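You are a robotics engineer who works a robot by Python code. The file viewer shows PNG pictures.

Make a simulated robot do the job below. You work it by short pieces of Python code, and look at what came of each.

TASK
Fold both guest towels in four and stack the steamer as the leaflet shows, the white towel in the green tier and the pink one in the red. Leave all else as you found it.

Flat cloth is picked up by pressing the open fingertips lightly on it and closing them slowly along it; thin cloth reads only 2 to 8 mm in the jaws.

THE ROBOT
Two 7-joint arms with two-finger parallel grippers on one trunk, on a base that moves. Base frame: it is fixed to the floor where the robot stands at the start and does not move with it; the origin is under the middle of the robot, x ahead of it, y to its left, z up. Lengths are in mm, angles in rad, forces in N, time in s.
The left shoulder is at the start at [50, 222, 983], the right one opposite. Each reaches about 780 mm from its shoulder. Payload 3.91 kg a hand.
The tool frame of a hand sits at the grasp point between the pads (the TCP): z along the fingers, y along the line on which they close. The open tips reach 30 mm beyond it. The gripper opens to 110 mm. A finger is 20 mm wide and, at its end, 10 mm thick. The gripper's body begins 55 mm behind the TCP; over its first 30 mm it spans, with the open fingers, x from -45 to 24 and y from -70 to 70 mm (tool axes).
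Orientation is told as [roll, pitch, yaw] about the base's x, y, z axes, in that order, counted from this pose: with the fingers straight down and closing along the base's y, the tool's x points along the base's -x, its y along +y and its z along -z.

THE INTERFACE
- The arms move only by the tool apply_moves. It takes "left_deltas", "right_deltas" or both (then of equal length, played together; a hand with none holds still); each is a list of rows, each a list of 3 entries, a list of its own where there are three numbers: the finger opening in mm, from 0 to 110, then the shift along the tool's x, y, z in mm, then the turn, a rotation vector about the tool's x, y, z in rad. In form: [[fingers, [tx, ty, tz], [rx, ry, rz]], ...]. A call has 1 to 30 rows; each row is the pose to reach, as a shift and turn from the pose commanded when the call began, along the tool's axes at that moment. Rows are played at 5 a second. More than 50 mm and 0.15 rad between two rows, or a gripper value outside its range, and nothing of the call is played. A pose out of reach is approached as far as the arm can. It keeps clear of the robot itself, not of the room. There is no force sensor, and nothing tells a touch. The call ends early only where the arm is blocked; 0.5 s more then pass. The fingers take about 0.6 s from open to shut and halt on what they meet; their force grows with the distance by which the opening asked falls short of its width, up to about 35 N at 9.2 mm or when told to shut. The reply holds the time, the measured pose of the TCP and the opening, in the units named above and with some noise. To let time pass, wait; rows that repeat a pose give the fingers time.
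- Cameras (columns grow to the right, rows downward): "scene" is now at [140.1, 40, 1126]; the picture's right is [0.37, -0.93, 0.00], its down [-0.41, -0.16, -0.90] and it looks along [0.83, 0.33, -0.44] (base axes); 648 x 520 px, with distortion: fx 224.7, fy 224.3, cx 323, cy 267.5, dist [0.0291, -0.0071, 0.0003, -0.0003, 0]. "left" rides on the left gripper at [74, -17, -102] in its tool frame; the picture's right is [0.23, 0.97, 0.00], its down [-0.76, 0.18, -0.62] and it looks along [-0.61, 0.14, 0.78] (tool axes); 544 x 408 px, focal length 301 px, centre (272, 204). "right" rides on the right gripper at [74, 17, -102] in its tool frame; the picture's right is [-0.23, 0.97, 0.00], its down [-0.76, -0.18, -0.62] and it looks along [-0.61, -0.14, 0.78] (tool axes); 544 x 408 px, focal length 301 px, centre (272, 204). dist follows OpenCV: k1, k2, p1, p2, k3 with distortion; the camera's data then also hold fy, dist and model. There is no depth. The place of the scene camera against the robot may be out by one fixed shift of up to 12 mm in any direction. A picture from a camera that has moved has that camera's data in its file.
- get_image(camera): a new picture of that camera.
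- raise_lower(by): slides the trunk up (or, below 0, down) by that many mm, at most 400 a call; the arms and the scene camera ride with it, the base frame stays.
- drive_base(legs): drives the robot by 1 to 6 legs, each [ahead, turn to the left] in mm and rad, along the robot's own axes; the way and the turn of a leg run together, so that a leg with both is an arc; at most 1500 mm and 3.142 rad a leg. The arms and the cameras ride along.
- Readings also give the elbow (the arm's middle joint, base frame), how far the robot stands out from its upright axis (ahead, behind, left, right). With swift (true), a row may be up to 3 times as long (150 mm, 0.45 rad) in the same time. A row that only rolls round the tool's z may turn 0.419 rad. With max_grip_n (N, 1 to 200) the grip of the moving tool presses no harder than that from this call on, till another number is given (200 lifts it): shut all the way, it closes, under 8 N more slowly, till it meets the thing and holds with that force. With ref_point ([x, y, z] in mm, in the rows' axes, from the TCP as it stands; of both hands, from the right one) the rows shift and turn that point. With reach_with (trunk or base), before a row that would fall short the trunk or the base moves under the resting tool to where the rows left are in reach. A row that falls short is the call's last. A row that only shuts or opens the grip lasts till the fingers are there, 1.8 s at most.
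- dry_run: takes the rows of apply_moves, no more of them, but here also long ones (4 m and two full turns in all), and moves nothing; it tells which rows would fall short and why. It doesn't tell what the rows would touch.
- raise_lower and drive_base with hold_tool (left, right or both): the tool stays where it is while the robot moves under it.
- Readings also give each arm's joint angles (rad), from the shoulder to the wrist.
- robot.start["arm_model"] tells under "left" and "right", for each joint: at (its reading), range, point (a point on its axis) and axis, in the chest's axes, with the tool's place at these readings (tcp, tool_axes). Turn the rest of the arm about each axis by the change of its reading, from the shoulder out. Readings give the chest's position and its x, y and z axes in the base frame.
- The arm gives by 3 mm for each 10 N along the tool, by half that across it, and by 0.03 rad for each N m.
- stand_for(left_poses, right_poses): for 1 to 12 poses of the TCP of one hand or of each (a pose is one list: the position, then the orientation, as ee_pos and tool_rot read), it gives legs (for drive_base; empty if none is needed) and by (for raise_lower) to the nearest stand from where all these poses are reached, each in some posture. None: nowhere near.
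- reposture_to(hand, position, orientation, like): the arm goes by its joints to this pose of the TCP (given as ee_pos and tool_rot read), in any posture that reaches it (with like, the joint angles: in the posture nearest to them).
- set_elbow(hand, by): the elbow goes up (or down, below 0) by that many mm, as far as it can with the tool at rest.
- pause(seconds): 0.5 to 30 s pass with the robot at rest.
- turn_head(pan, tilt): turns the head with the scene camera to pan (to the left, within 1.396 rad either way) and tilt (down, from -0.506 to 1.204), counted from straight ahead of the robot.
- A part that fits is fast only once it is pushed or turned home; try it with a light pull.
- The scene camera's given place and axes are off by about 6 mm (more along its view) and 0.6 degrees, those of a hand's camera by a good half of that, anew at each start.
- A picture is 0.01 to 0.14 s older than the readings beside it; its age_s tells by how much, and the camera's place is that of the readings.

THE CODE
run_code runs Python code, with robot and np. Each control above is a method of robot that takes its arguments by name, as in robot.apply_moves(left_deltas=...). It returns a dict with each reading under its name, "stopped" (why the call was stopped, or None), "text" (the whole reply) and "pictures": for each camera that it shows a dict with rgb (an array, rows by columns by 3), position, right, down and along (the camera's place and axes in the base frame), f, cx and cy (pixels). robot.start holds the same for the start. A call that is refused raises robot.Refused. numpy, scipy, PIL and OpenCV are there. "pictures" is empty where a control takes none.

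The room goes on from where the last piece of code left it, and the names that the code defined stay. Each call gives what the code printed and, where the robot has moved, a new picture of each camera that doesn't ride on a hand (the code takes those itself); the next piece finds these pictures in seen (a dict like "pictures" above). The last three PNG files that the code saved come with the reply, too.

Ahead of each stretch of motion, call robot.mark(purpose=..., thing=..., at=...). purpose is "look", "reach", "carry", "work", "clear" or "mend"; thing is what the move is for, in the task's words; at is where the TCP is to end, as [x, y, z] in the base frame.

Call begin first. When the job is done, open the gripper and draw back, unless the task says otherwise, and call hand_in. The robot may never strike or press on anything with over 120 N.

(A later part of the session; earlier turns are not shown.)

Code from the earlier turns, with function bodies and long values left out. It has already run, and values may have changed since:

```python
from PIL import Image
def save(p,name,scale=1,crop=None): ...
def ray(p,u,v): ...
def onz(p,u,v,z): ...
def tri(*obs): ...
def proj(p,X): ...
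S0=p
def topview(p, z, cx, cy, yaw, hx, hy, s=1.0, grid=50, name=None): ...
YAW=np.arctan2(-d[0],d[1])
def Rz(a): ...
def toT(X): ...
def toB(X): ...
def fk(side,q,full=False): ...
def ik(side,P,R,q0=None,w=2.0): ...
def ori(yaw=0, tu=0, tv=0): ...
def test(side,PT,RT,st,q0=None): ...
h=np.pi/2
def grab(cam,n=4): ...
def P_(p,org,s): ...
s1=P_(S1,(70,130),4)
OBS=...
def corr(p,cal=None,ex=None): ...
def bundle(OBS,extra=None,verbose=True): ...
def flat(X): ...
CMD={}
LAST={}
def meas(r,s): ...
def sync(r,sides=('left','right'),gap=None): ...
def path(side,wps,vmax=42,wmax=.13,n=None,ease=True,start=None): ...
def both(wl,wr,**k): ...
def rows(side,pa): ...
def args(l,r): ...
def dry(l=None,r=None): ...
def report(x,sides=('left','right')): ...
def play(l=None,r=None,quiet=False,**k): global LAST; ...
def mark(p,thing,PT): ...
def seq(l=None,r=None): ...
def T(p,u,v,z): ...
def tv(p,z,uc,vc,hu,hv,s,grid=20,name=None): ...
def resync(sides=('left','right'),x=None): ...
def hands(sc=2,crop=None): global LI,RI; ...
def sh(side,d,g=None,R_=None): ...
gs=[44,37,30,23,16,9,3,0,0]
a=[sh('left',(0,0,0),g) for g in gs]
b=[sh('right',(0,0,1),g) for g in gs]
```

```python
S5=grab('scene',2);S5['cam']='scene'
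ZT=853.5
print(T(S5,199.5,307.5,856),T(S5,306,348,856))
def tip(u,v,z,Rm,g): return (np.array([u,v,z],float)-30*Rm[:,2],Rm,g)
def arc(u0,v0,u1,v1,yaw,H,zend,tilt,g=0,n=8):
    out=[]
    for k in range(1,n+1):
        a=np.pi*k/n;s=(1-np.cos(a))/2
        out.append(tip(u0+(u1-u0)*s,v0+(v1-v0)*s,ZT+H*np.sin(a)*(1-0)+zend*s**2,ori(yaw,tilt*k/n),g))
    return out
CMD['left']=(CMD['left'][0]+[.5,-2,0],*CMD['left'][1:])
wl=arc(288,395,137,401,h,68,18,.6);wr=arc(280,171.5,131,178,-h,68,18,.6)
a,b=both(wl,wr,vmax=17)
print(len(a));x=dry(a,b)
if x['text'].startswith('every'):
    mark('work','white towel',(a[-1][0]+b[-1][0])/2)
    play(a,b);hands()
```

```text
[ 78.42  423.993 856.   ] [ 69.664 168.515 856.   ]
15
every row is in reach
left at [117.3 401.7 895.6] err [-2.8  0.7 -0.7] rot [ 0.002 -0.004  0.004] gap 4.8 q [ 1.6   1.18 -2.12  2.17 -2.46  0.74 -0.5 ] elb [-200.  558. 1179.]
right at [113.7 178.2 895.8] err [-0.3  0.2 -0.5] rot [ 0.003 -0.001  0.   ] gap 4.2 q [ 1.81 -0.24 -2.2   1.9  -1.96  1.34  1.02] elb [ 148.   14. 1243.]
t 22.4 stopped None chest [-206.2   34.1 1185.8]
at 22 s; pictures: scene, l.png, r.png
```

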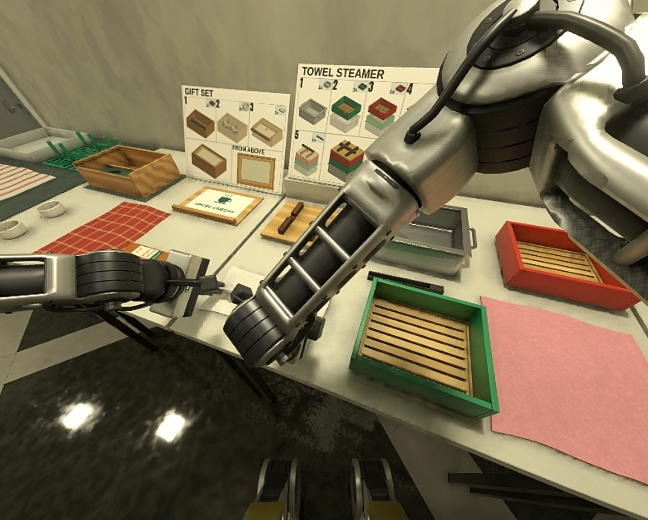

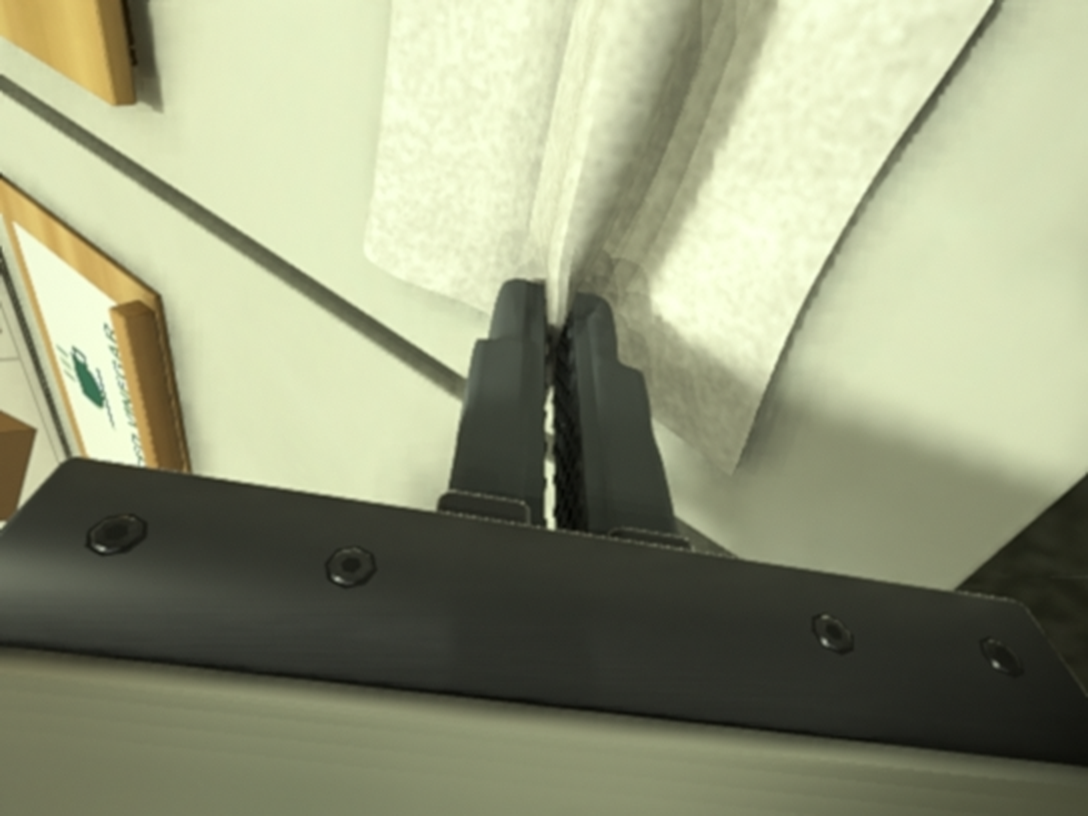

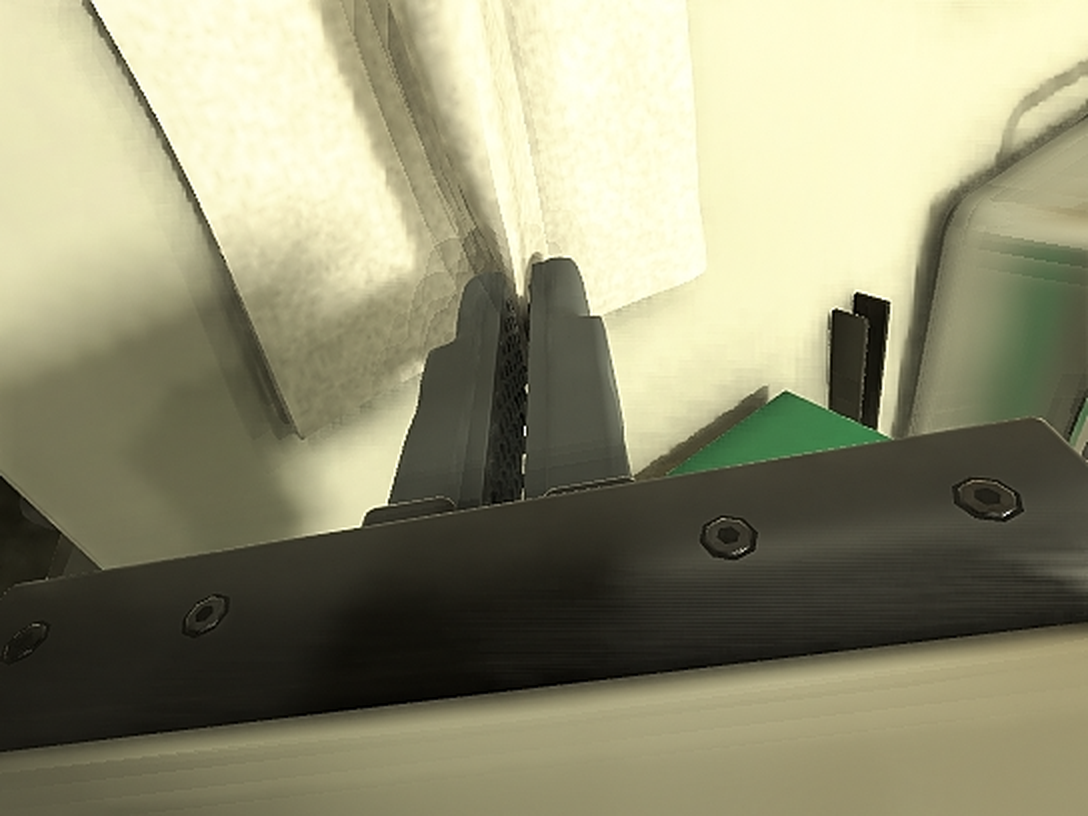

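```python
print('L corner',T(LI,735/2,475/2,855),'crease',T(LI,365/2,255/2,860),T(LI,392/2,0,860))
print('R corner',T(RI,303/2,437/2,855),'crease',T(RI,705/2,270/2,860),T(RI,690/2,0,860))
for s in('left','right'):
    P,Rm=meas(LAST,s);print(s,P+30*Rm[:,2])
im=Image.fromarray(np.clip((LI['rgb']-150)*2.4,0,255).astype(np.uint8)).crop((170,0,420,250)).resize((1000,1000),Image.LANCZOS);im.save('l.png')
im=Image.fromarray(np.clip((RI['rgb']-150)*2.4,0,255).astype(np.uint8)).crop((120,0,370,250)).resize((1000,1000),Image.LANCZOS);im.save('r.png')
```

```text
L corner [ 76.817 426.521 855.   ] crease [211.092 423.254 860.   ] [206.591 350.643 860.   ]
R corner [ 69.377 167.693 855.   ] crease [199.616 152.496 860.   ] [201.687 226.444 860.   ]
left [134.334 401.811 870.908]
right [130.704 178.321 871.057]
at 22 s; pictures: l.png, r.png
```

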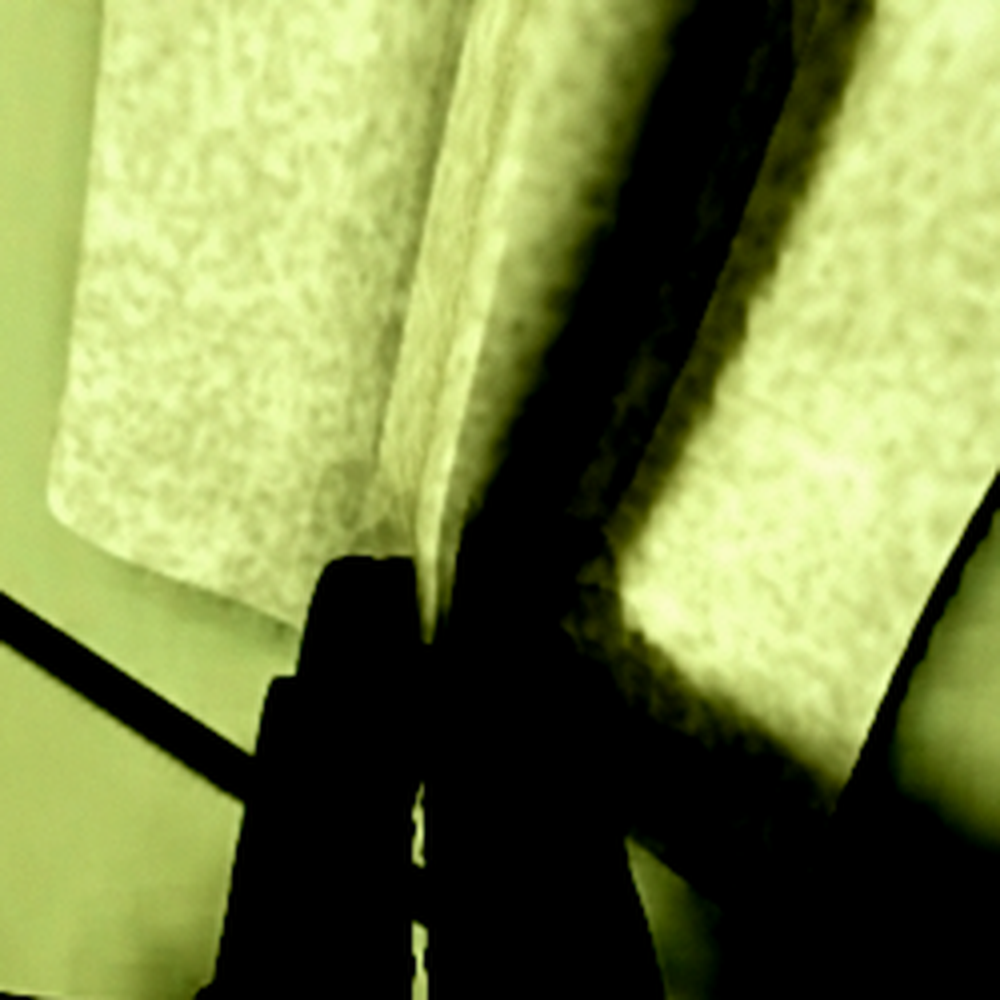

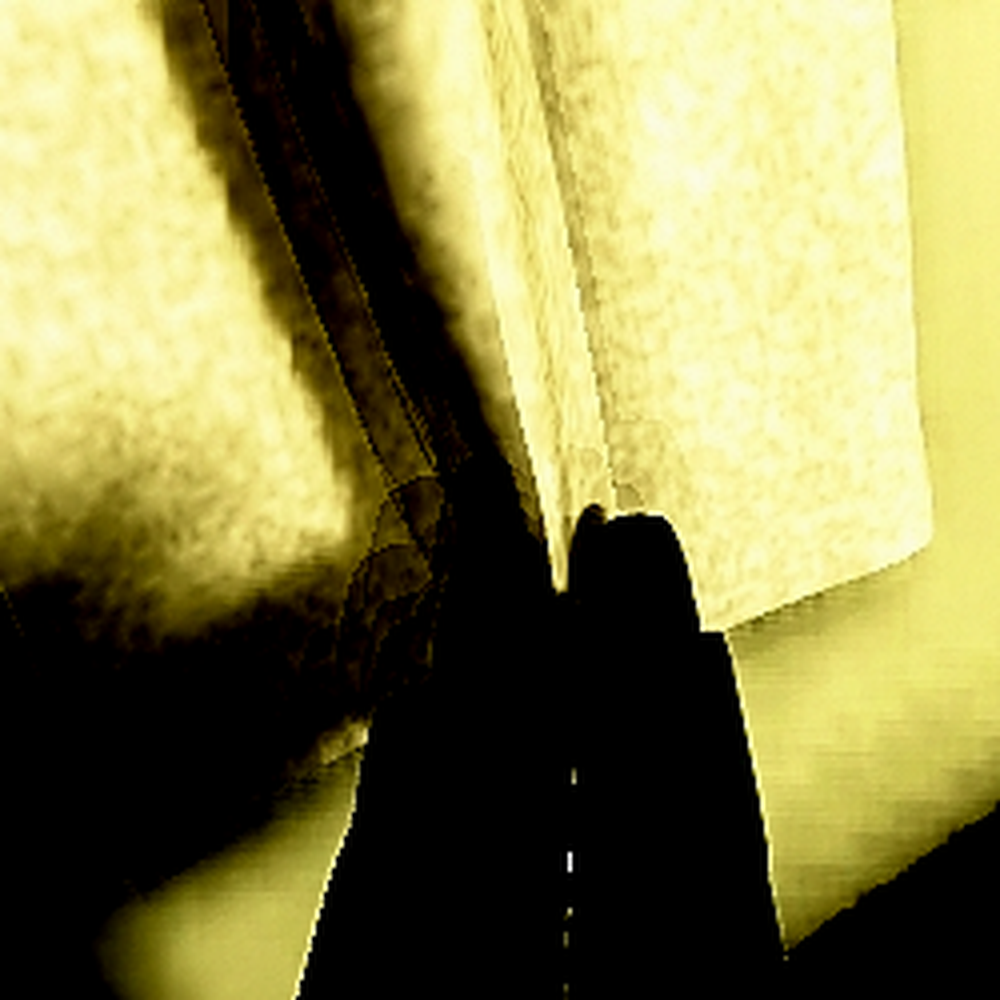

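```python
mark('clear','white towel',(CMD['left'][0]+CMD['right'][0])/2+[-20,0,18])
st=[((-2,0,3),16),((-8,0,9),34),((-18,0,16),55)]
a=[sh('left',d,g) for d,g in st];b=[sh('right',d,g) for d,g in st]
play(a,b);hands()
```

```text
left at [101.1 402.5 911.8] err [-1.   1.5 -0.5] rot [ 0.002 -0.002  0.006] gap 55.0 q [ 1.65  1.26 -2.13  2.24 -2.42  0.78 -0.55] elb [-221.  559. 1181.]
right at [ 96.2 179.4 913.4] err [0.1 1.4 1.1] rot [ 0.001 -0.001 -0.002] gap 54.6 q [ 1.8  -0.22 -2.11  1.95 -1.94  1.44  1.01] elb [ 154.   12. 1238.]
t 23.4 stopped None chest [-204.9   33.4 1185.4]
at 24 s; pictures: scene, l.png, r.png
```

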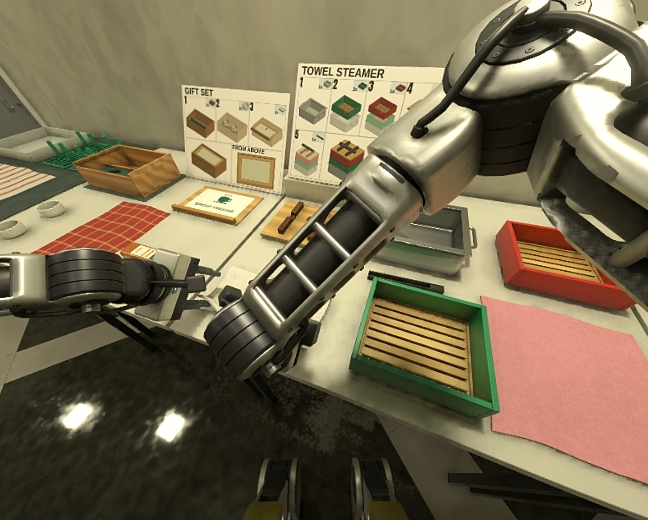

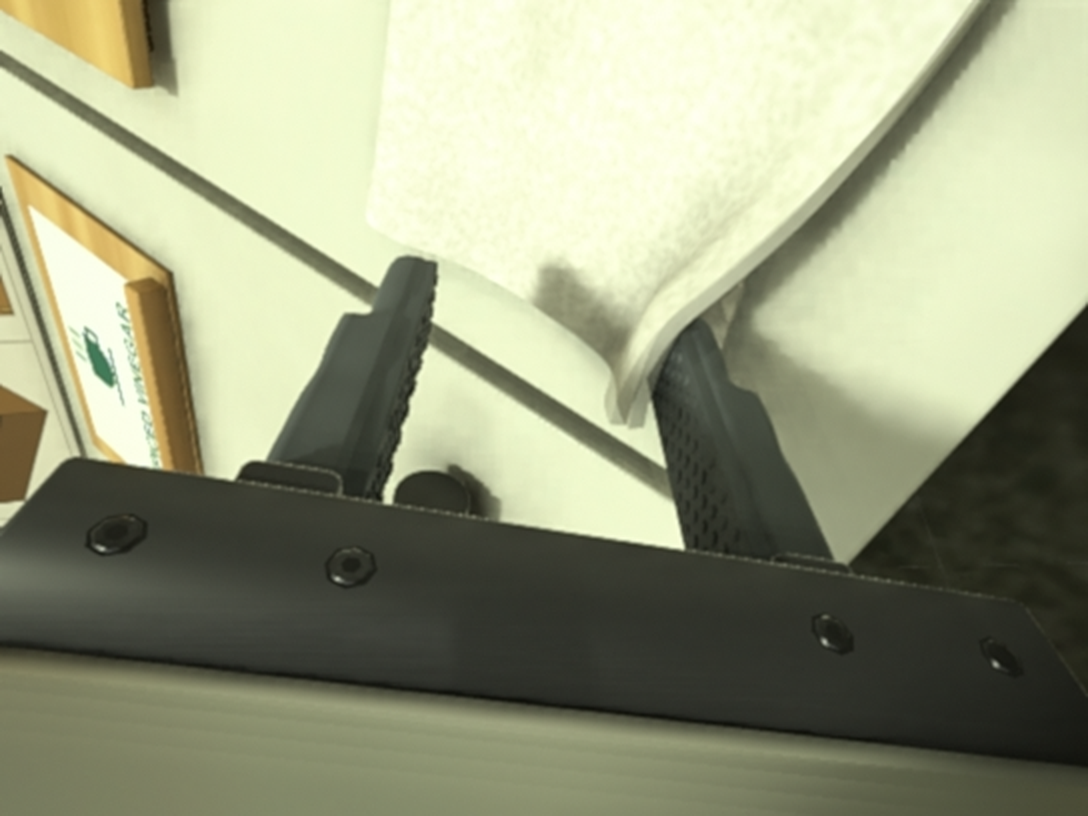

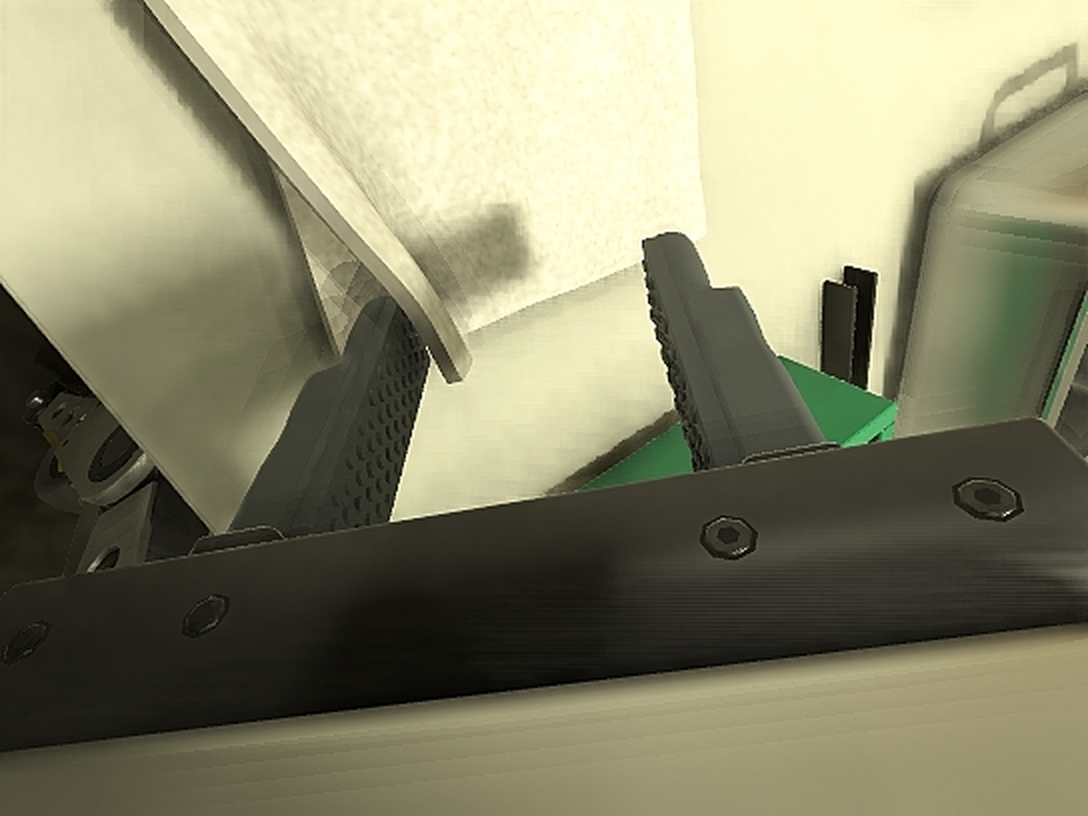

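```python
PL=CMD['left'][0];PR=CMD['right'][0]
wl=[(PL+[-32,0,2],ori(h,.6),55),(PL+[-45,-5,45],ori(h*.85,.45),55),((110,330,975),ori(.5,.15),55),((150,292,950),ori(-.04),55)]
wr=[(PR+[-32,0,2],ori(-h,.6),55),(PR+[-42,-10,50],ori(-h,.45),55),((120,60,1030),ori(-h+.3,.15),55),((230,-170,1060),ori(-h+.6),55)]
a1,b1=both(wl[:1],wr[:1],vmax=16,ease=False)
n=max(len(path('left',wl[1:],start=wl[0])),len(path('right',wr[1:],start=wr[0])))
a=a1+path('left',wl[1:],start=wl[0],n=n);b=b1+path('right',wr[1:],start=wr[0],n=n)
print(len(a));x=dry(a,b)
if x['text'].startswith('every'):
    mark('reach','white towel',wl[-1][0])
    play(a,b);hands()
```

```text
18
every row is in reach
left at [149.  292.7 950.2] err [-1.   0.7  0.2] rot [-0.001 -0.003  0.002] gap 55.0 q [ 1.75  0.61 -1.94  1.85 -1.5   1.27 -2.31] elb [ -42.  491. 1224.]
right at [ 230.7 -170.8 1059.7] err [ 0.7 -0.8 -0.3] rot [-0.     0.002  0.002] gap 54.6 q [ 1.89  1.4  -1.68  2.12 -1.41  1.72 -1.11] elb [  74. -411. 1200.]
t 27.9 stopped None chest [-205.    33.5 1185.2]
at 28 s; pictures: scene, l.png, r.png
```

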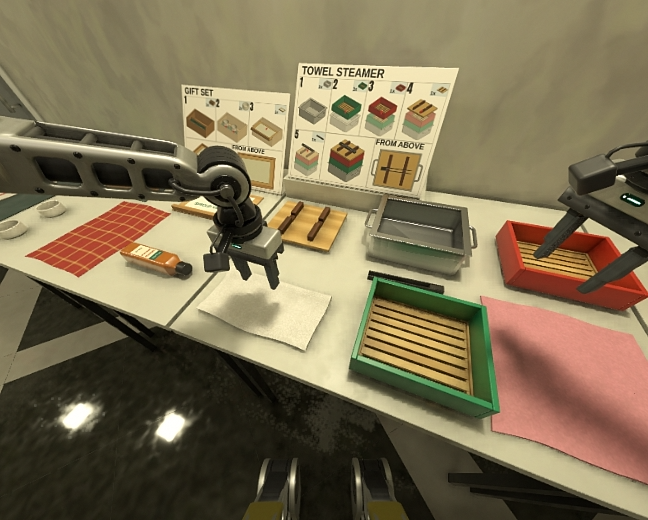

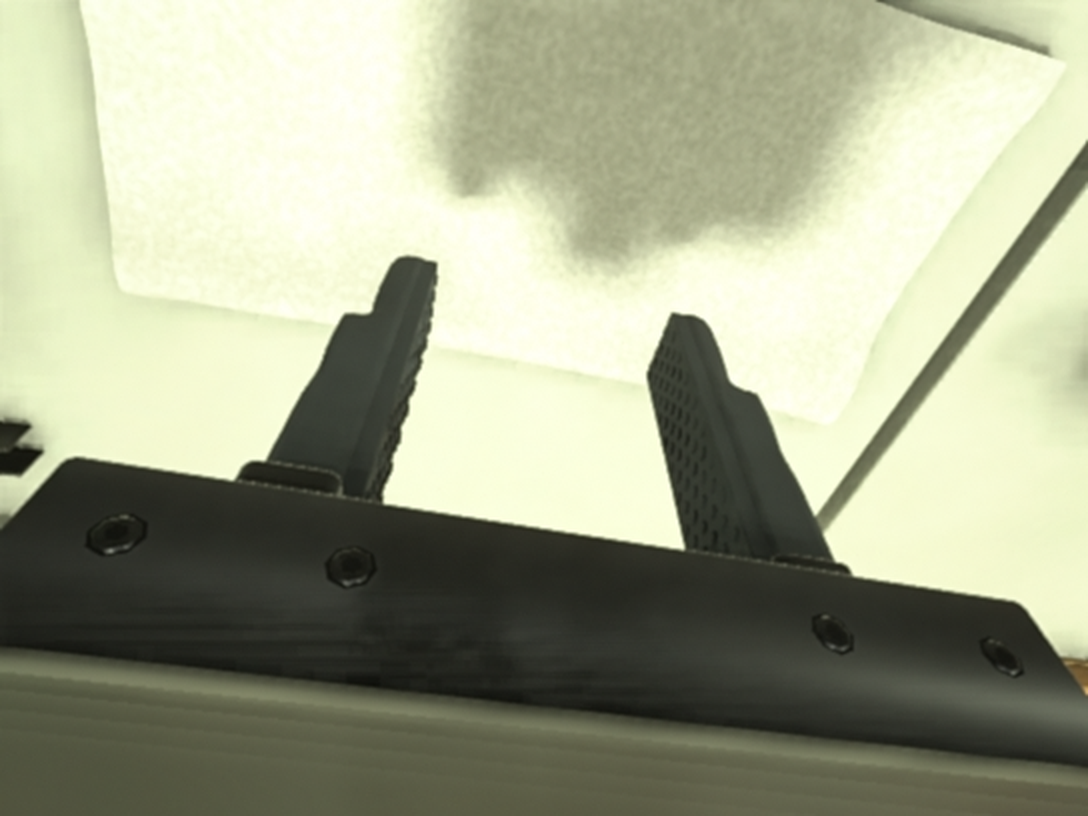

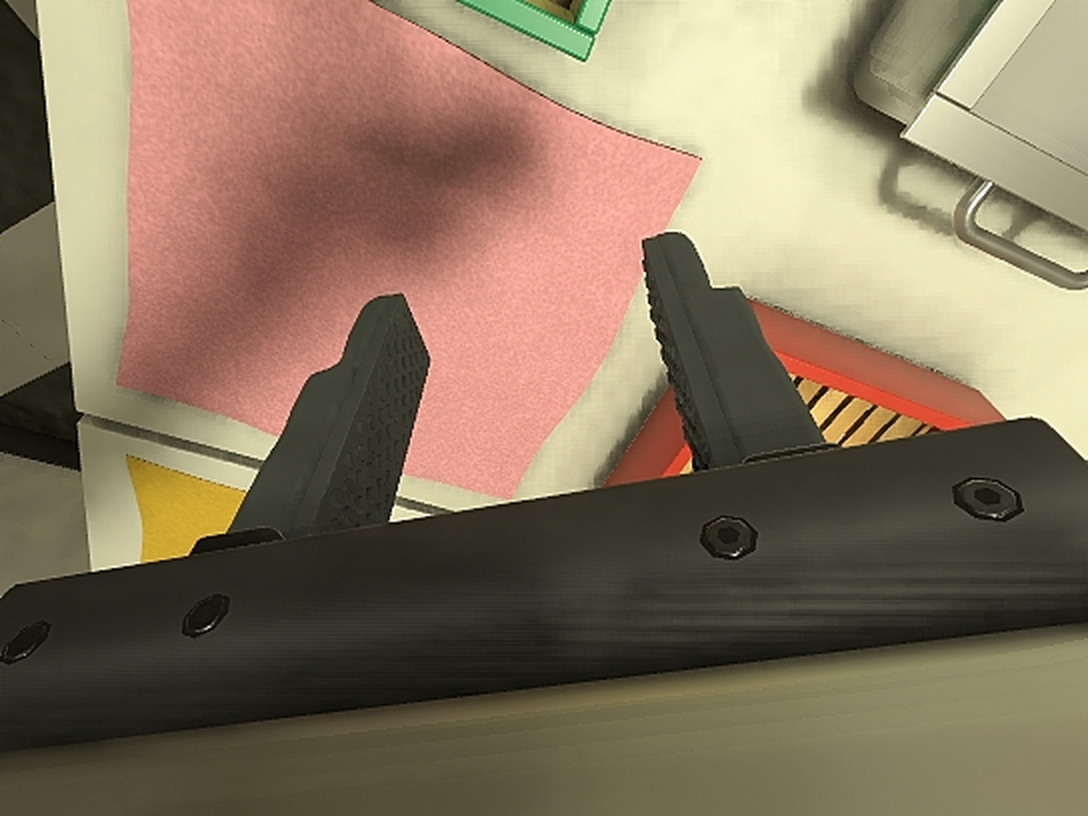

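```python
S6=grab('scene',4);S6['cam']='scene';L6,R6=LI,RI
r6=P_(R6,(0,0),2)
OBS['pFL']+=[r6(702,158)];OBS['pFR']+=[r6(511,499)];OBS['gFRt']+=[r6(586,61)];OBS['kNR']+=[r6(901,136)]
OBS['pNR']=[r6(116,385),s1(1331,350),(S0,546.5,289)]
XB=bundle(OBS,flat)
for nm,(x,y) in dict(FR=(119,290),FL=(833,424),NL=(1066,63),R=(80,0)).items():print(nm,T(L6,x/2,y/2,859))
tv(S6,858,140,290,110,170,3,name='a.png');tv(L6,859,140,290,110,170,3,name='b.png')
save(S6,'c.png',5,(340,260,510,425))
```

```text
{'scene': array([ 1.408,  3.195,  4.647,  0.011, -0.009,  0.008]), 'left': array([-1.353,  0.645, -3.104,  0.002,  0.001, -0.002]), 'right': array([1.598, 2.237, 2.719, 0.002, 0.003, 0.006])} 53.197739969780244
wNL [ 53.7 424.  856.7] [0.5, 0.4, 0.5, 0.3, 0.2]
wNR [ 48.  165.8 857.4] [0.9, 0.4, 0.5, 0.6, 0.3]
wFR [311.3 155.3 855.7] [0.4, 0.8, 0.6, 0.5, 0.1]
pNL [  47.4 -144.8  856.5] [0.2, 0.9, 0.4, 0.1]
pFR [ 302.3 -413.2  857.9] [1.0, 0.4, 0.5, 0.1]
gNLt [ 58.2  81.4 916.3] [0.9, 0.9, 0.3]
gNRt [  55.3 -126.2  916. ] [0.3, 0.4, 0.2]
gFRt [ 233.6 -130.3  915.8] [0.5, 0.3, 0.4, 0.7, 0.3]
gFLt [237.6  78.2 915.9] [0.3, 0.4, 0.6, 0.5, 0.3]
gNLb [ 59.7  81.1 862.4] [0.4, 0.1, 0.1, 0.4]
rNLt [ 357.4 -209.7  916.2] [0.2, 0.4, 1.6, 1.4]
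rNRt [ 357.5 -417.4  916.1] [0.3, 0.4, 0.1]
rFLt [ 536.1 -211.4  916.2] [0.5, 0.9, 0.4]
rFRt [ 533.3 -419.7  916.1] [1.0, 0.3, 0.2, 0.1]
lNL [337.7 418.8 864.6] [0.3, 0.8, 0.5, 0.7, 0.1]
lNR [333.8 210.2 864.2] [0.5, 1.4, 0.2, 0.2, 0.9, 0.0]
lFR [514.2 207.5 864.5] [0.8, 0.5, 0.4, 0.3, 0.4]
kNR [ 347.6 -109.1  930.2] [1.7, 1.2, 1.7, 0.1, 0.2]
kFR [ 541.2 -113.1  929.9] [0.6, 1.0, 0.6, 0.5]
wFL [318.3 414.8 857.2] [0.4, 0.9, 0.2, 0.1]
pFL [ 309.1 -154.4  857.2] [0.2, 0.5, 0.2]
kNL [352.9 111.7 930. ] [0.9, 0.6]
kFL [543.3 110.9 929.9] [1.3, 0.7]
pNR [  39.7 -403.   859. ] [0.3, 0.3, 0.3]
FR [199.631 149.906 859.   ]
FL [208.496 426.85  859.   ]
NL [ 74.091 427.01  859.   ]
R [111.128 160.141 859.   ]
at 28 s; pictures: a.png, b.png, c.png
```

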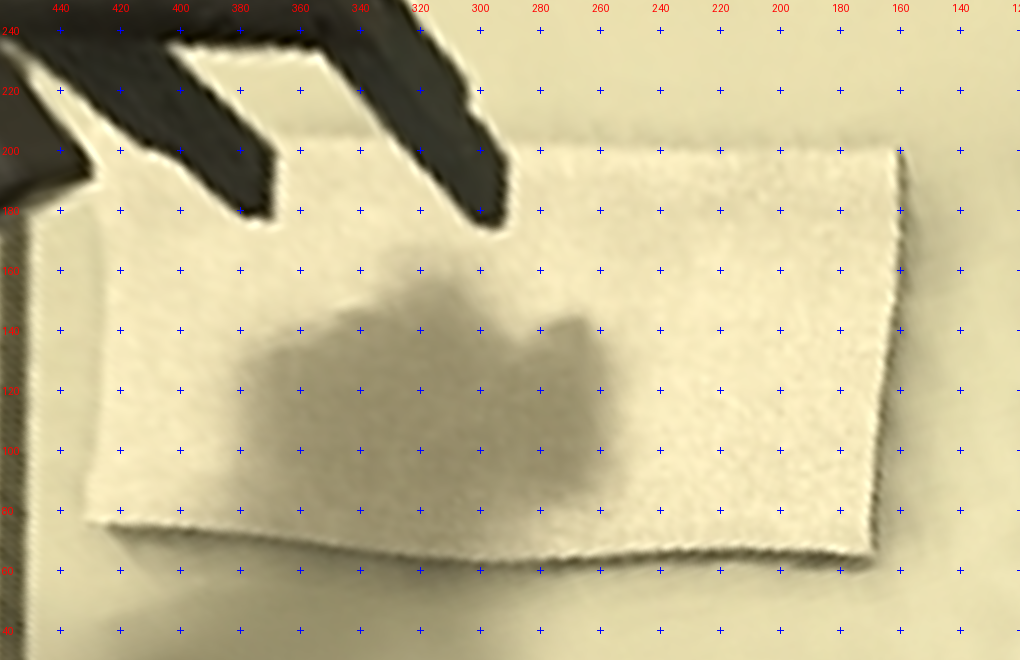

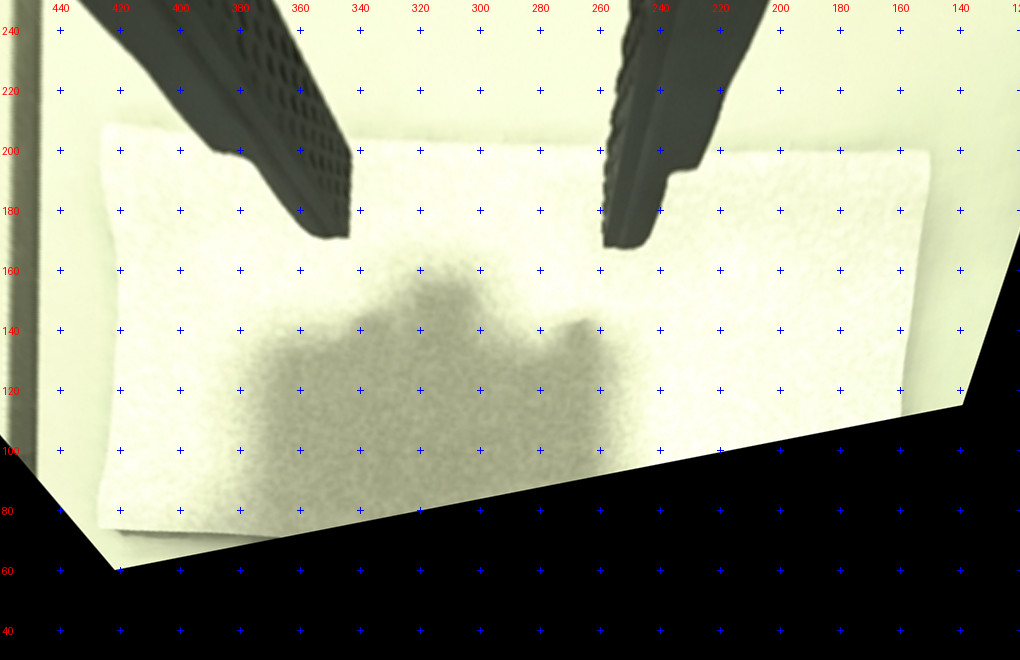

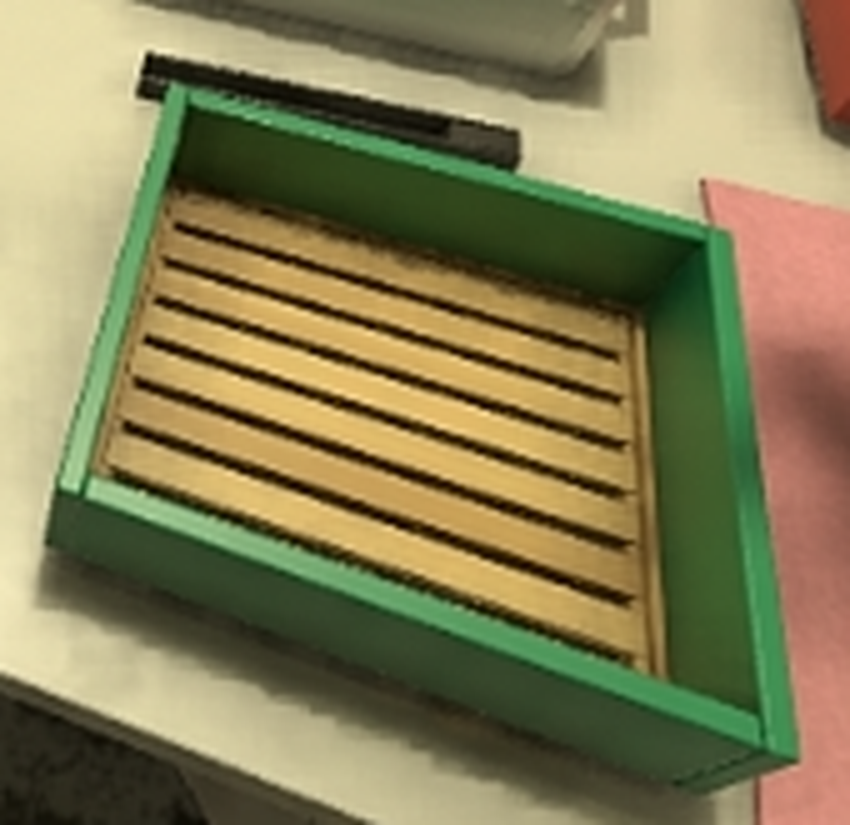

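```python
RW=ori(-.045)
mark('reach','white towel',(147,290.5,885.5))
a=path('left',[((147,290.5,891),RW,55)],vmax=25)+[(np.array([147,290.5,885.3]),RW,55)]
play(a)
mark('work','white towel',(147,290.5,885.5))
play([sh('left',(0,0,0),g) for g in [48,41,34,27,20,13,6,0]])
hands()
S7=grab('scene',3);S7['cam']='scene';save(S7,'r.png',6,(180,240,350,370))
```

```text
left at [145.9 292.8 888. ] err [-1.1  2.3  2.7] rot [-0.    -0.003 -0.   ] gap 54.8 q [ 1.64  0.58 -2.02  1.81 -1.61  1.16 -2.3 ] elb [ -36.  484. 1190.]
t 29.4 stopped None chest [-205.2   34.3 1182.7]
left at [145.3 291.9 886.2] err [-1.7  1.4  0.9] rot [ 0.001 -0.007  0.003] gap 8.7 q [ 1.64  0.58 -2.02  1.81 -1.62  1.16 -2.29] elb [ -33.  483. 1190.]
t 32.0 stopped None chest [-205.3   34.2 1182.6]
at 32 s; pictures: scene, l.png, r.png
```

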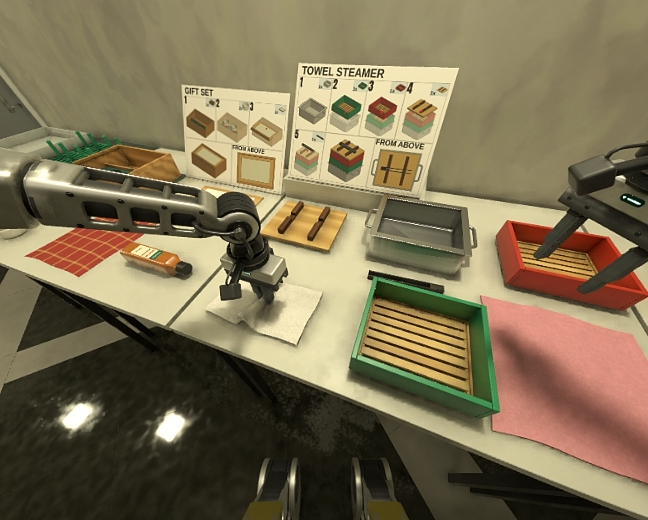

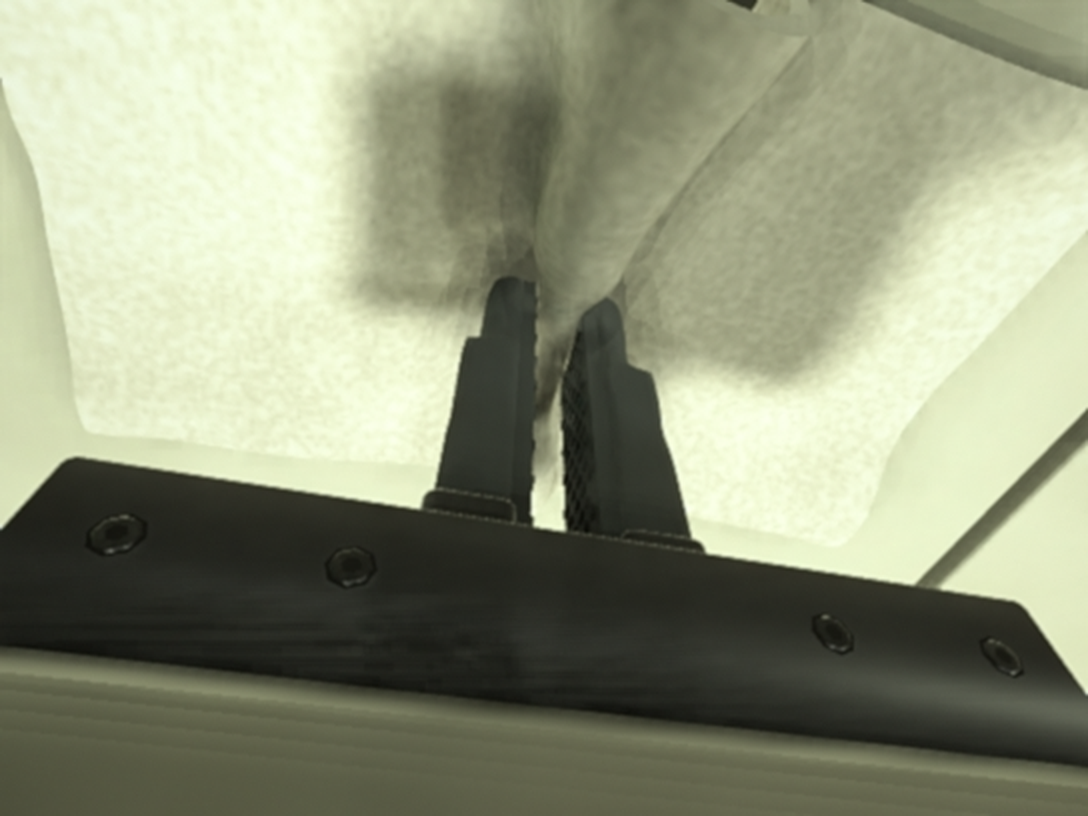

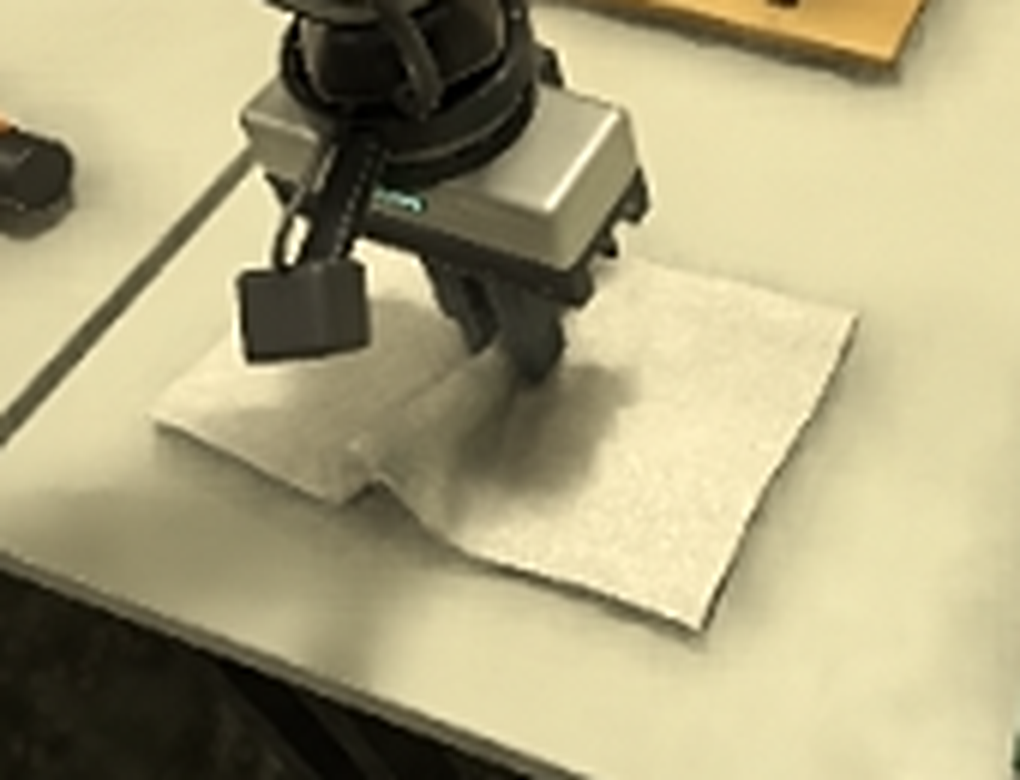

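```python
RG=ori(-.014)
a=path('left',[((147,290,960),RW,0),((148,275,1030),RW,0),((152,190,1075),RG,0),((158,30,1070),RG,0)],vmax=28)
print(len(a));x=dry(a)
if x['text'].startswith('every'):
    mark('carry','white towel',a[-1][0])
    play(a);hands()
    S8=grab('scene',3);S8['cam']='scene';save(S8,'r.png',4,(300,170,560,430))
```

```text
16
every row is in reach
left at [ 155.5   31.8 1068.6] err [-2.5  1.8 -1.4] rot [-0.001 -0.003 -0.   ] gap 8.6 q [ 1.97 -0.13 -1.71  1.5  -1.16  1.42 -1.92] elb [  43.  294. 1294.]
t 35.7 stopped None chest [-205.9   34.2 1183. ]
at 39 s; pictures: scene, l.png, r.png
```

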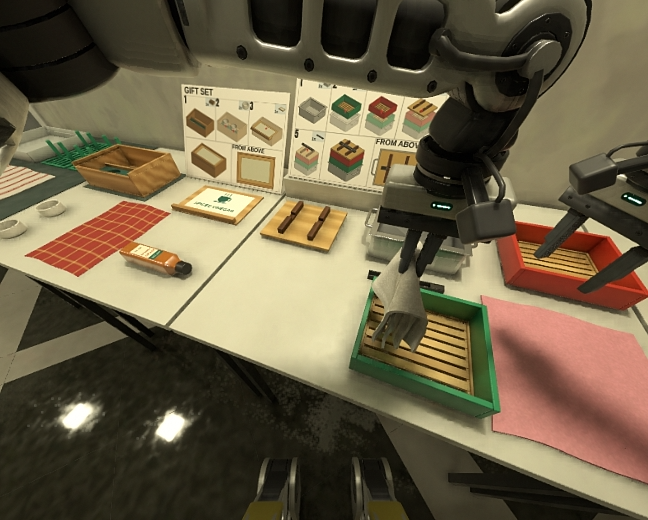

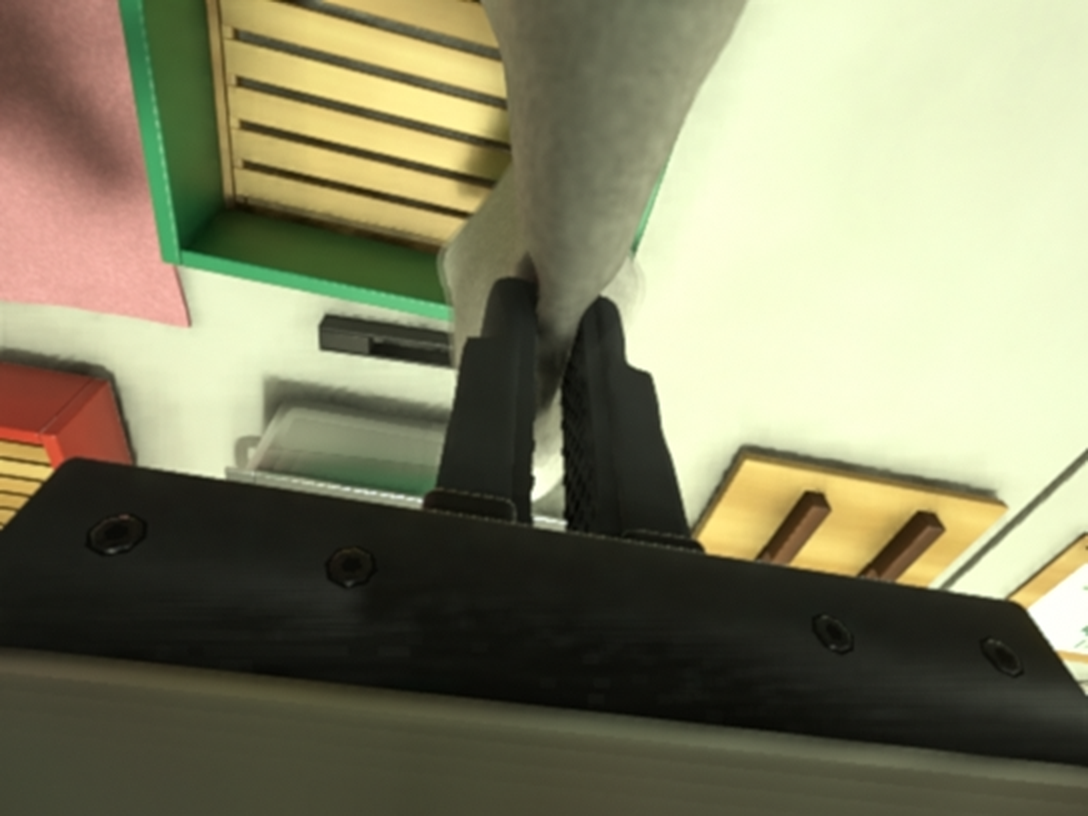

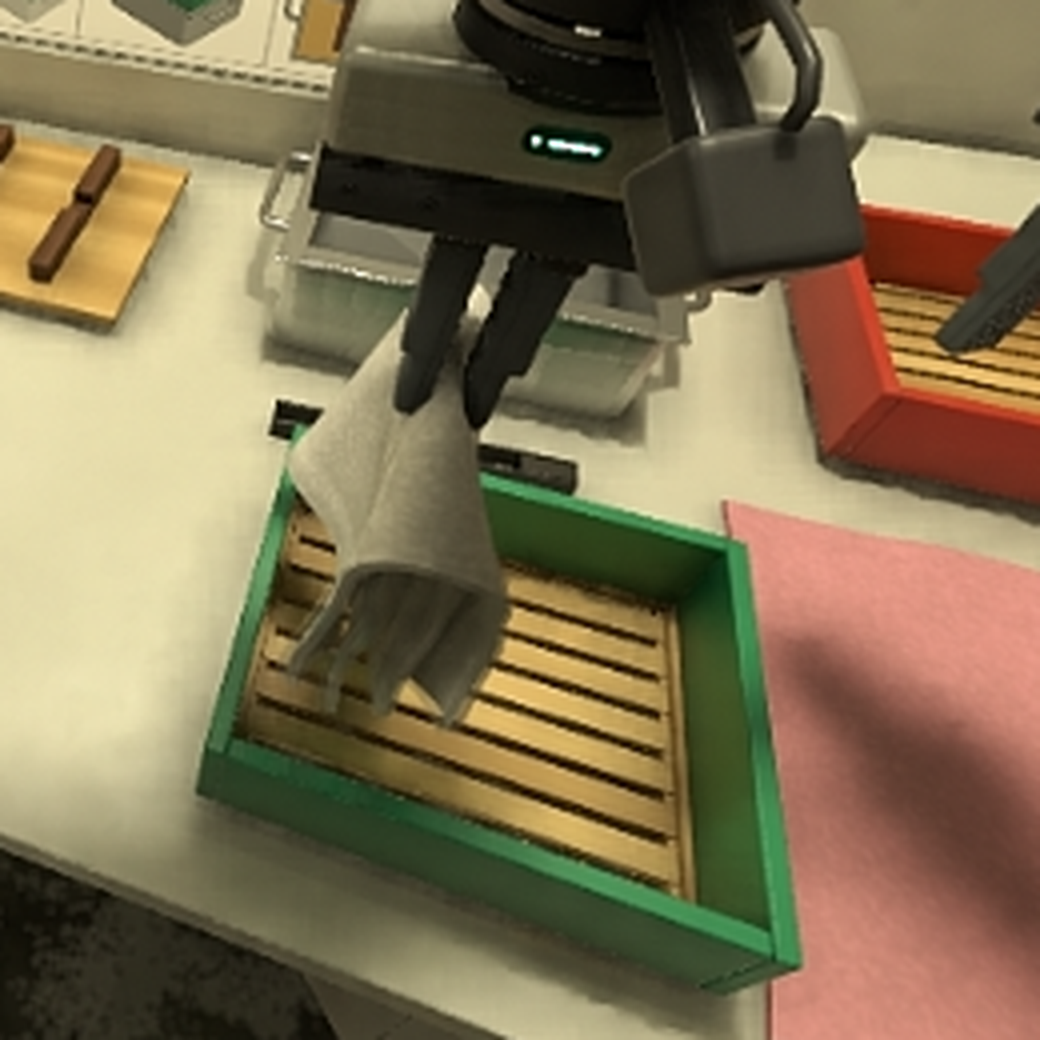

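```python
mark('carry','white towel',CMD['left'][0])
r=robot.drive_base(legs=[[0,-0.66]],hold_tool='left');print(r['text'])
LAST=r
print(toT([*r['robot x, y, heading'][:2],0]),r['robot x, y, heading'][2]-YAW)
report(r,['left'])
P,Rm=meas(r,'left');CMD['left']=(P,Rm,0.)
P,Rm=meas(r,'right');CMD['right']=(P,Rm,55.);print(P)
hands()
S9=grab('scene',3);S9['cam']='scene'
```

```text
time: 44.5
left_ee_pos: [652.1, 196.3, 1068.6]
left_tool_rot: [0.0, -0.003, 0.395]
left_finger_gap: 8.6
left_joint angles: [2.1, 0.644, -1.874, 2.114, -1.199, 1.389, -1.463]
left_elbow: [554.0, 464.3, 1304.7]
right_ee_pos: [688.8, -250.2, 1059.1]
right_tool_rot: [0.0, 0.0, -1.221]
right_finger_gap: 54.6
right_joint angles: [1.95, 1.398, -1.74, 2.117, -1.408, 1.71, -1.11]
right_elbow: [477.9, -444.7, 1207.9]
trunk travel left (down, up): [-425.0, 57.0]
robot x, y, heading: [316.2, 59.8, 0.092]
stands out: [403.0, 293.0, 451.0, 575.0]
chest position: [319.6, 57.5, 1182.7]
chest axes: [[0.9965, 0.084, -0.0001], [-0.084, 0.9965, -0.0001], [0.0001, 0.0001, 1.0]]
head pan, tilt: [0.0, 0.852]
[-207.229   37.49     0.   ] -0.31746522486758544
left at [ 155.2   29.  1068.6] err [-2.8 -1.  -1.4] rot [-0.    -0.003 -0.   ] gap 8.6 q [ 2.1   0.64 -1.87  2.11 -1.2   1.39 -1.46] elb [ 172.  314. 1305.]
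t 44.5 stopped None chest [-205.    34.  1182.7]
[  11.153 -395.223 1059.1  ]
at 46 s; pictures: scene, l.png, r.png
```

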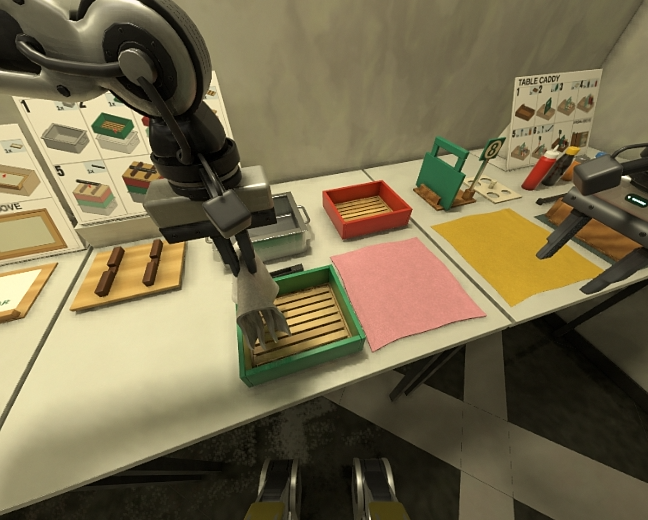

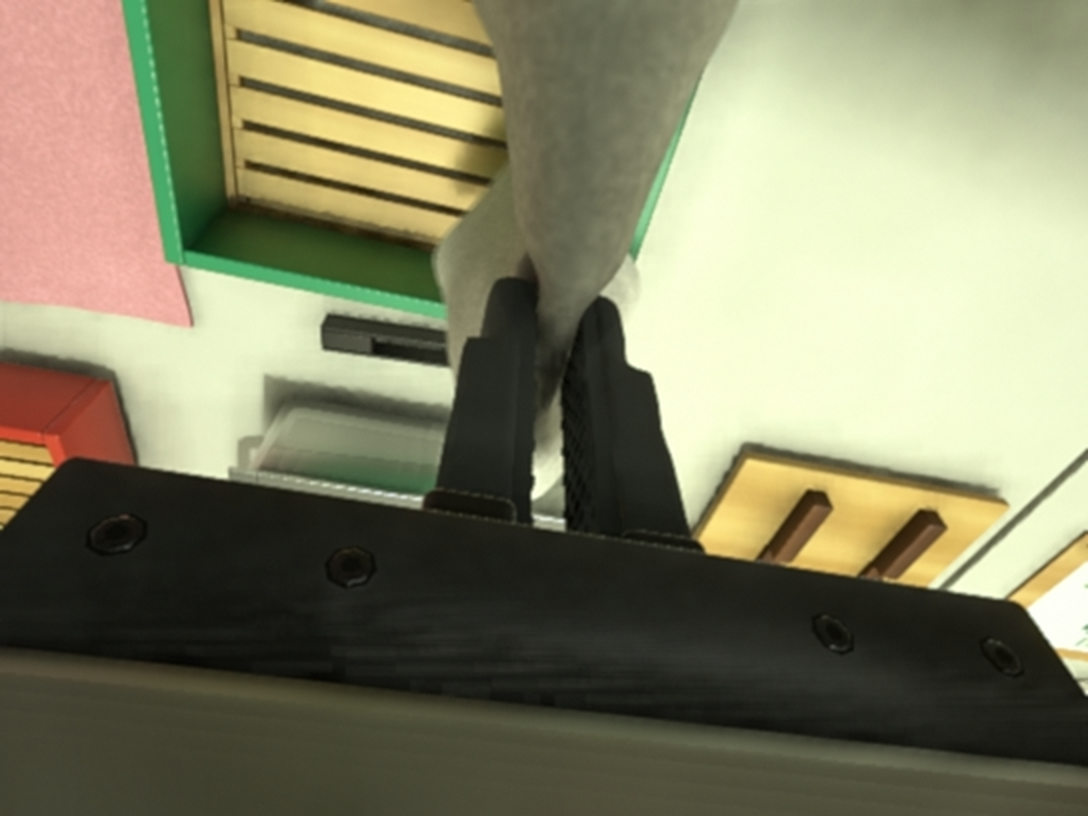

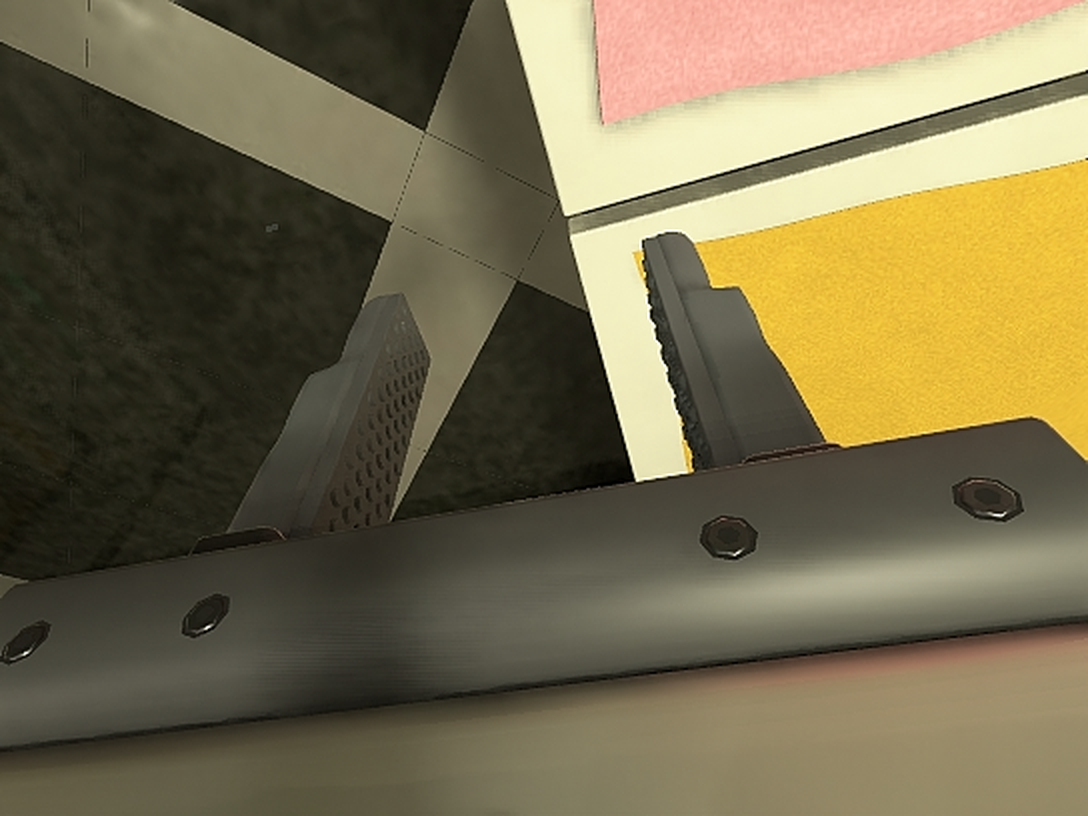

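```python
L9,R9=LI,RI
save(S9,'a.png',7,(215,230,375,395))
tiptxt=proj(corr(S9),toB(CMD['left'][0]+[0,0,-30]));print(tiptxt)
s8=P_(S8,(300,170),4);l9=P_(L9,(0,0),2)
# floor: inner far-right floor corner, assumed under the inner top corner
top=T(L9,183/2,250/2,916);print('inner top corner',top)
for z in(860,865,870,875):print(z,T(L9,226/2,207/2,z),T(S6,340+645/5,260+308/5,z))
print(T(L9,166/2,263/2,916),T(L9,192/2,326/2,857),T(R9,604/2,124/2,857))
```

```text
[[247.053 270.812]]
inner top corner [ 228.284 -123.878  916.   ]
860 [ 230.024 -127.628  860.   ] [ 229.673 -125.078  860.   ]
865 [ 227.66  -125.404  865.   ] [ 225.988 -122.696  865.   ]
870 [ 225.295 -123.18   870.   ] [ 222.303 -120.315  870.   ]
875 [ 222.931 -120.956  875.   ] [ 218.618 -117.934  875.   ]
[ 236.623 -132.47   916.   ] [ 312.251 -157.085  857.   ] [  42.619 -402.313  857.   ]
at 46 s; pictures: a.png
```

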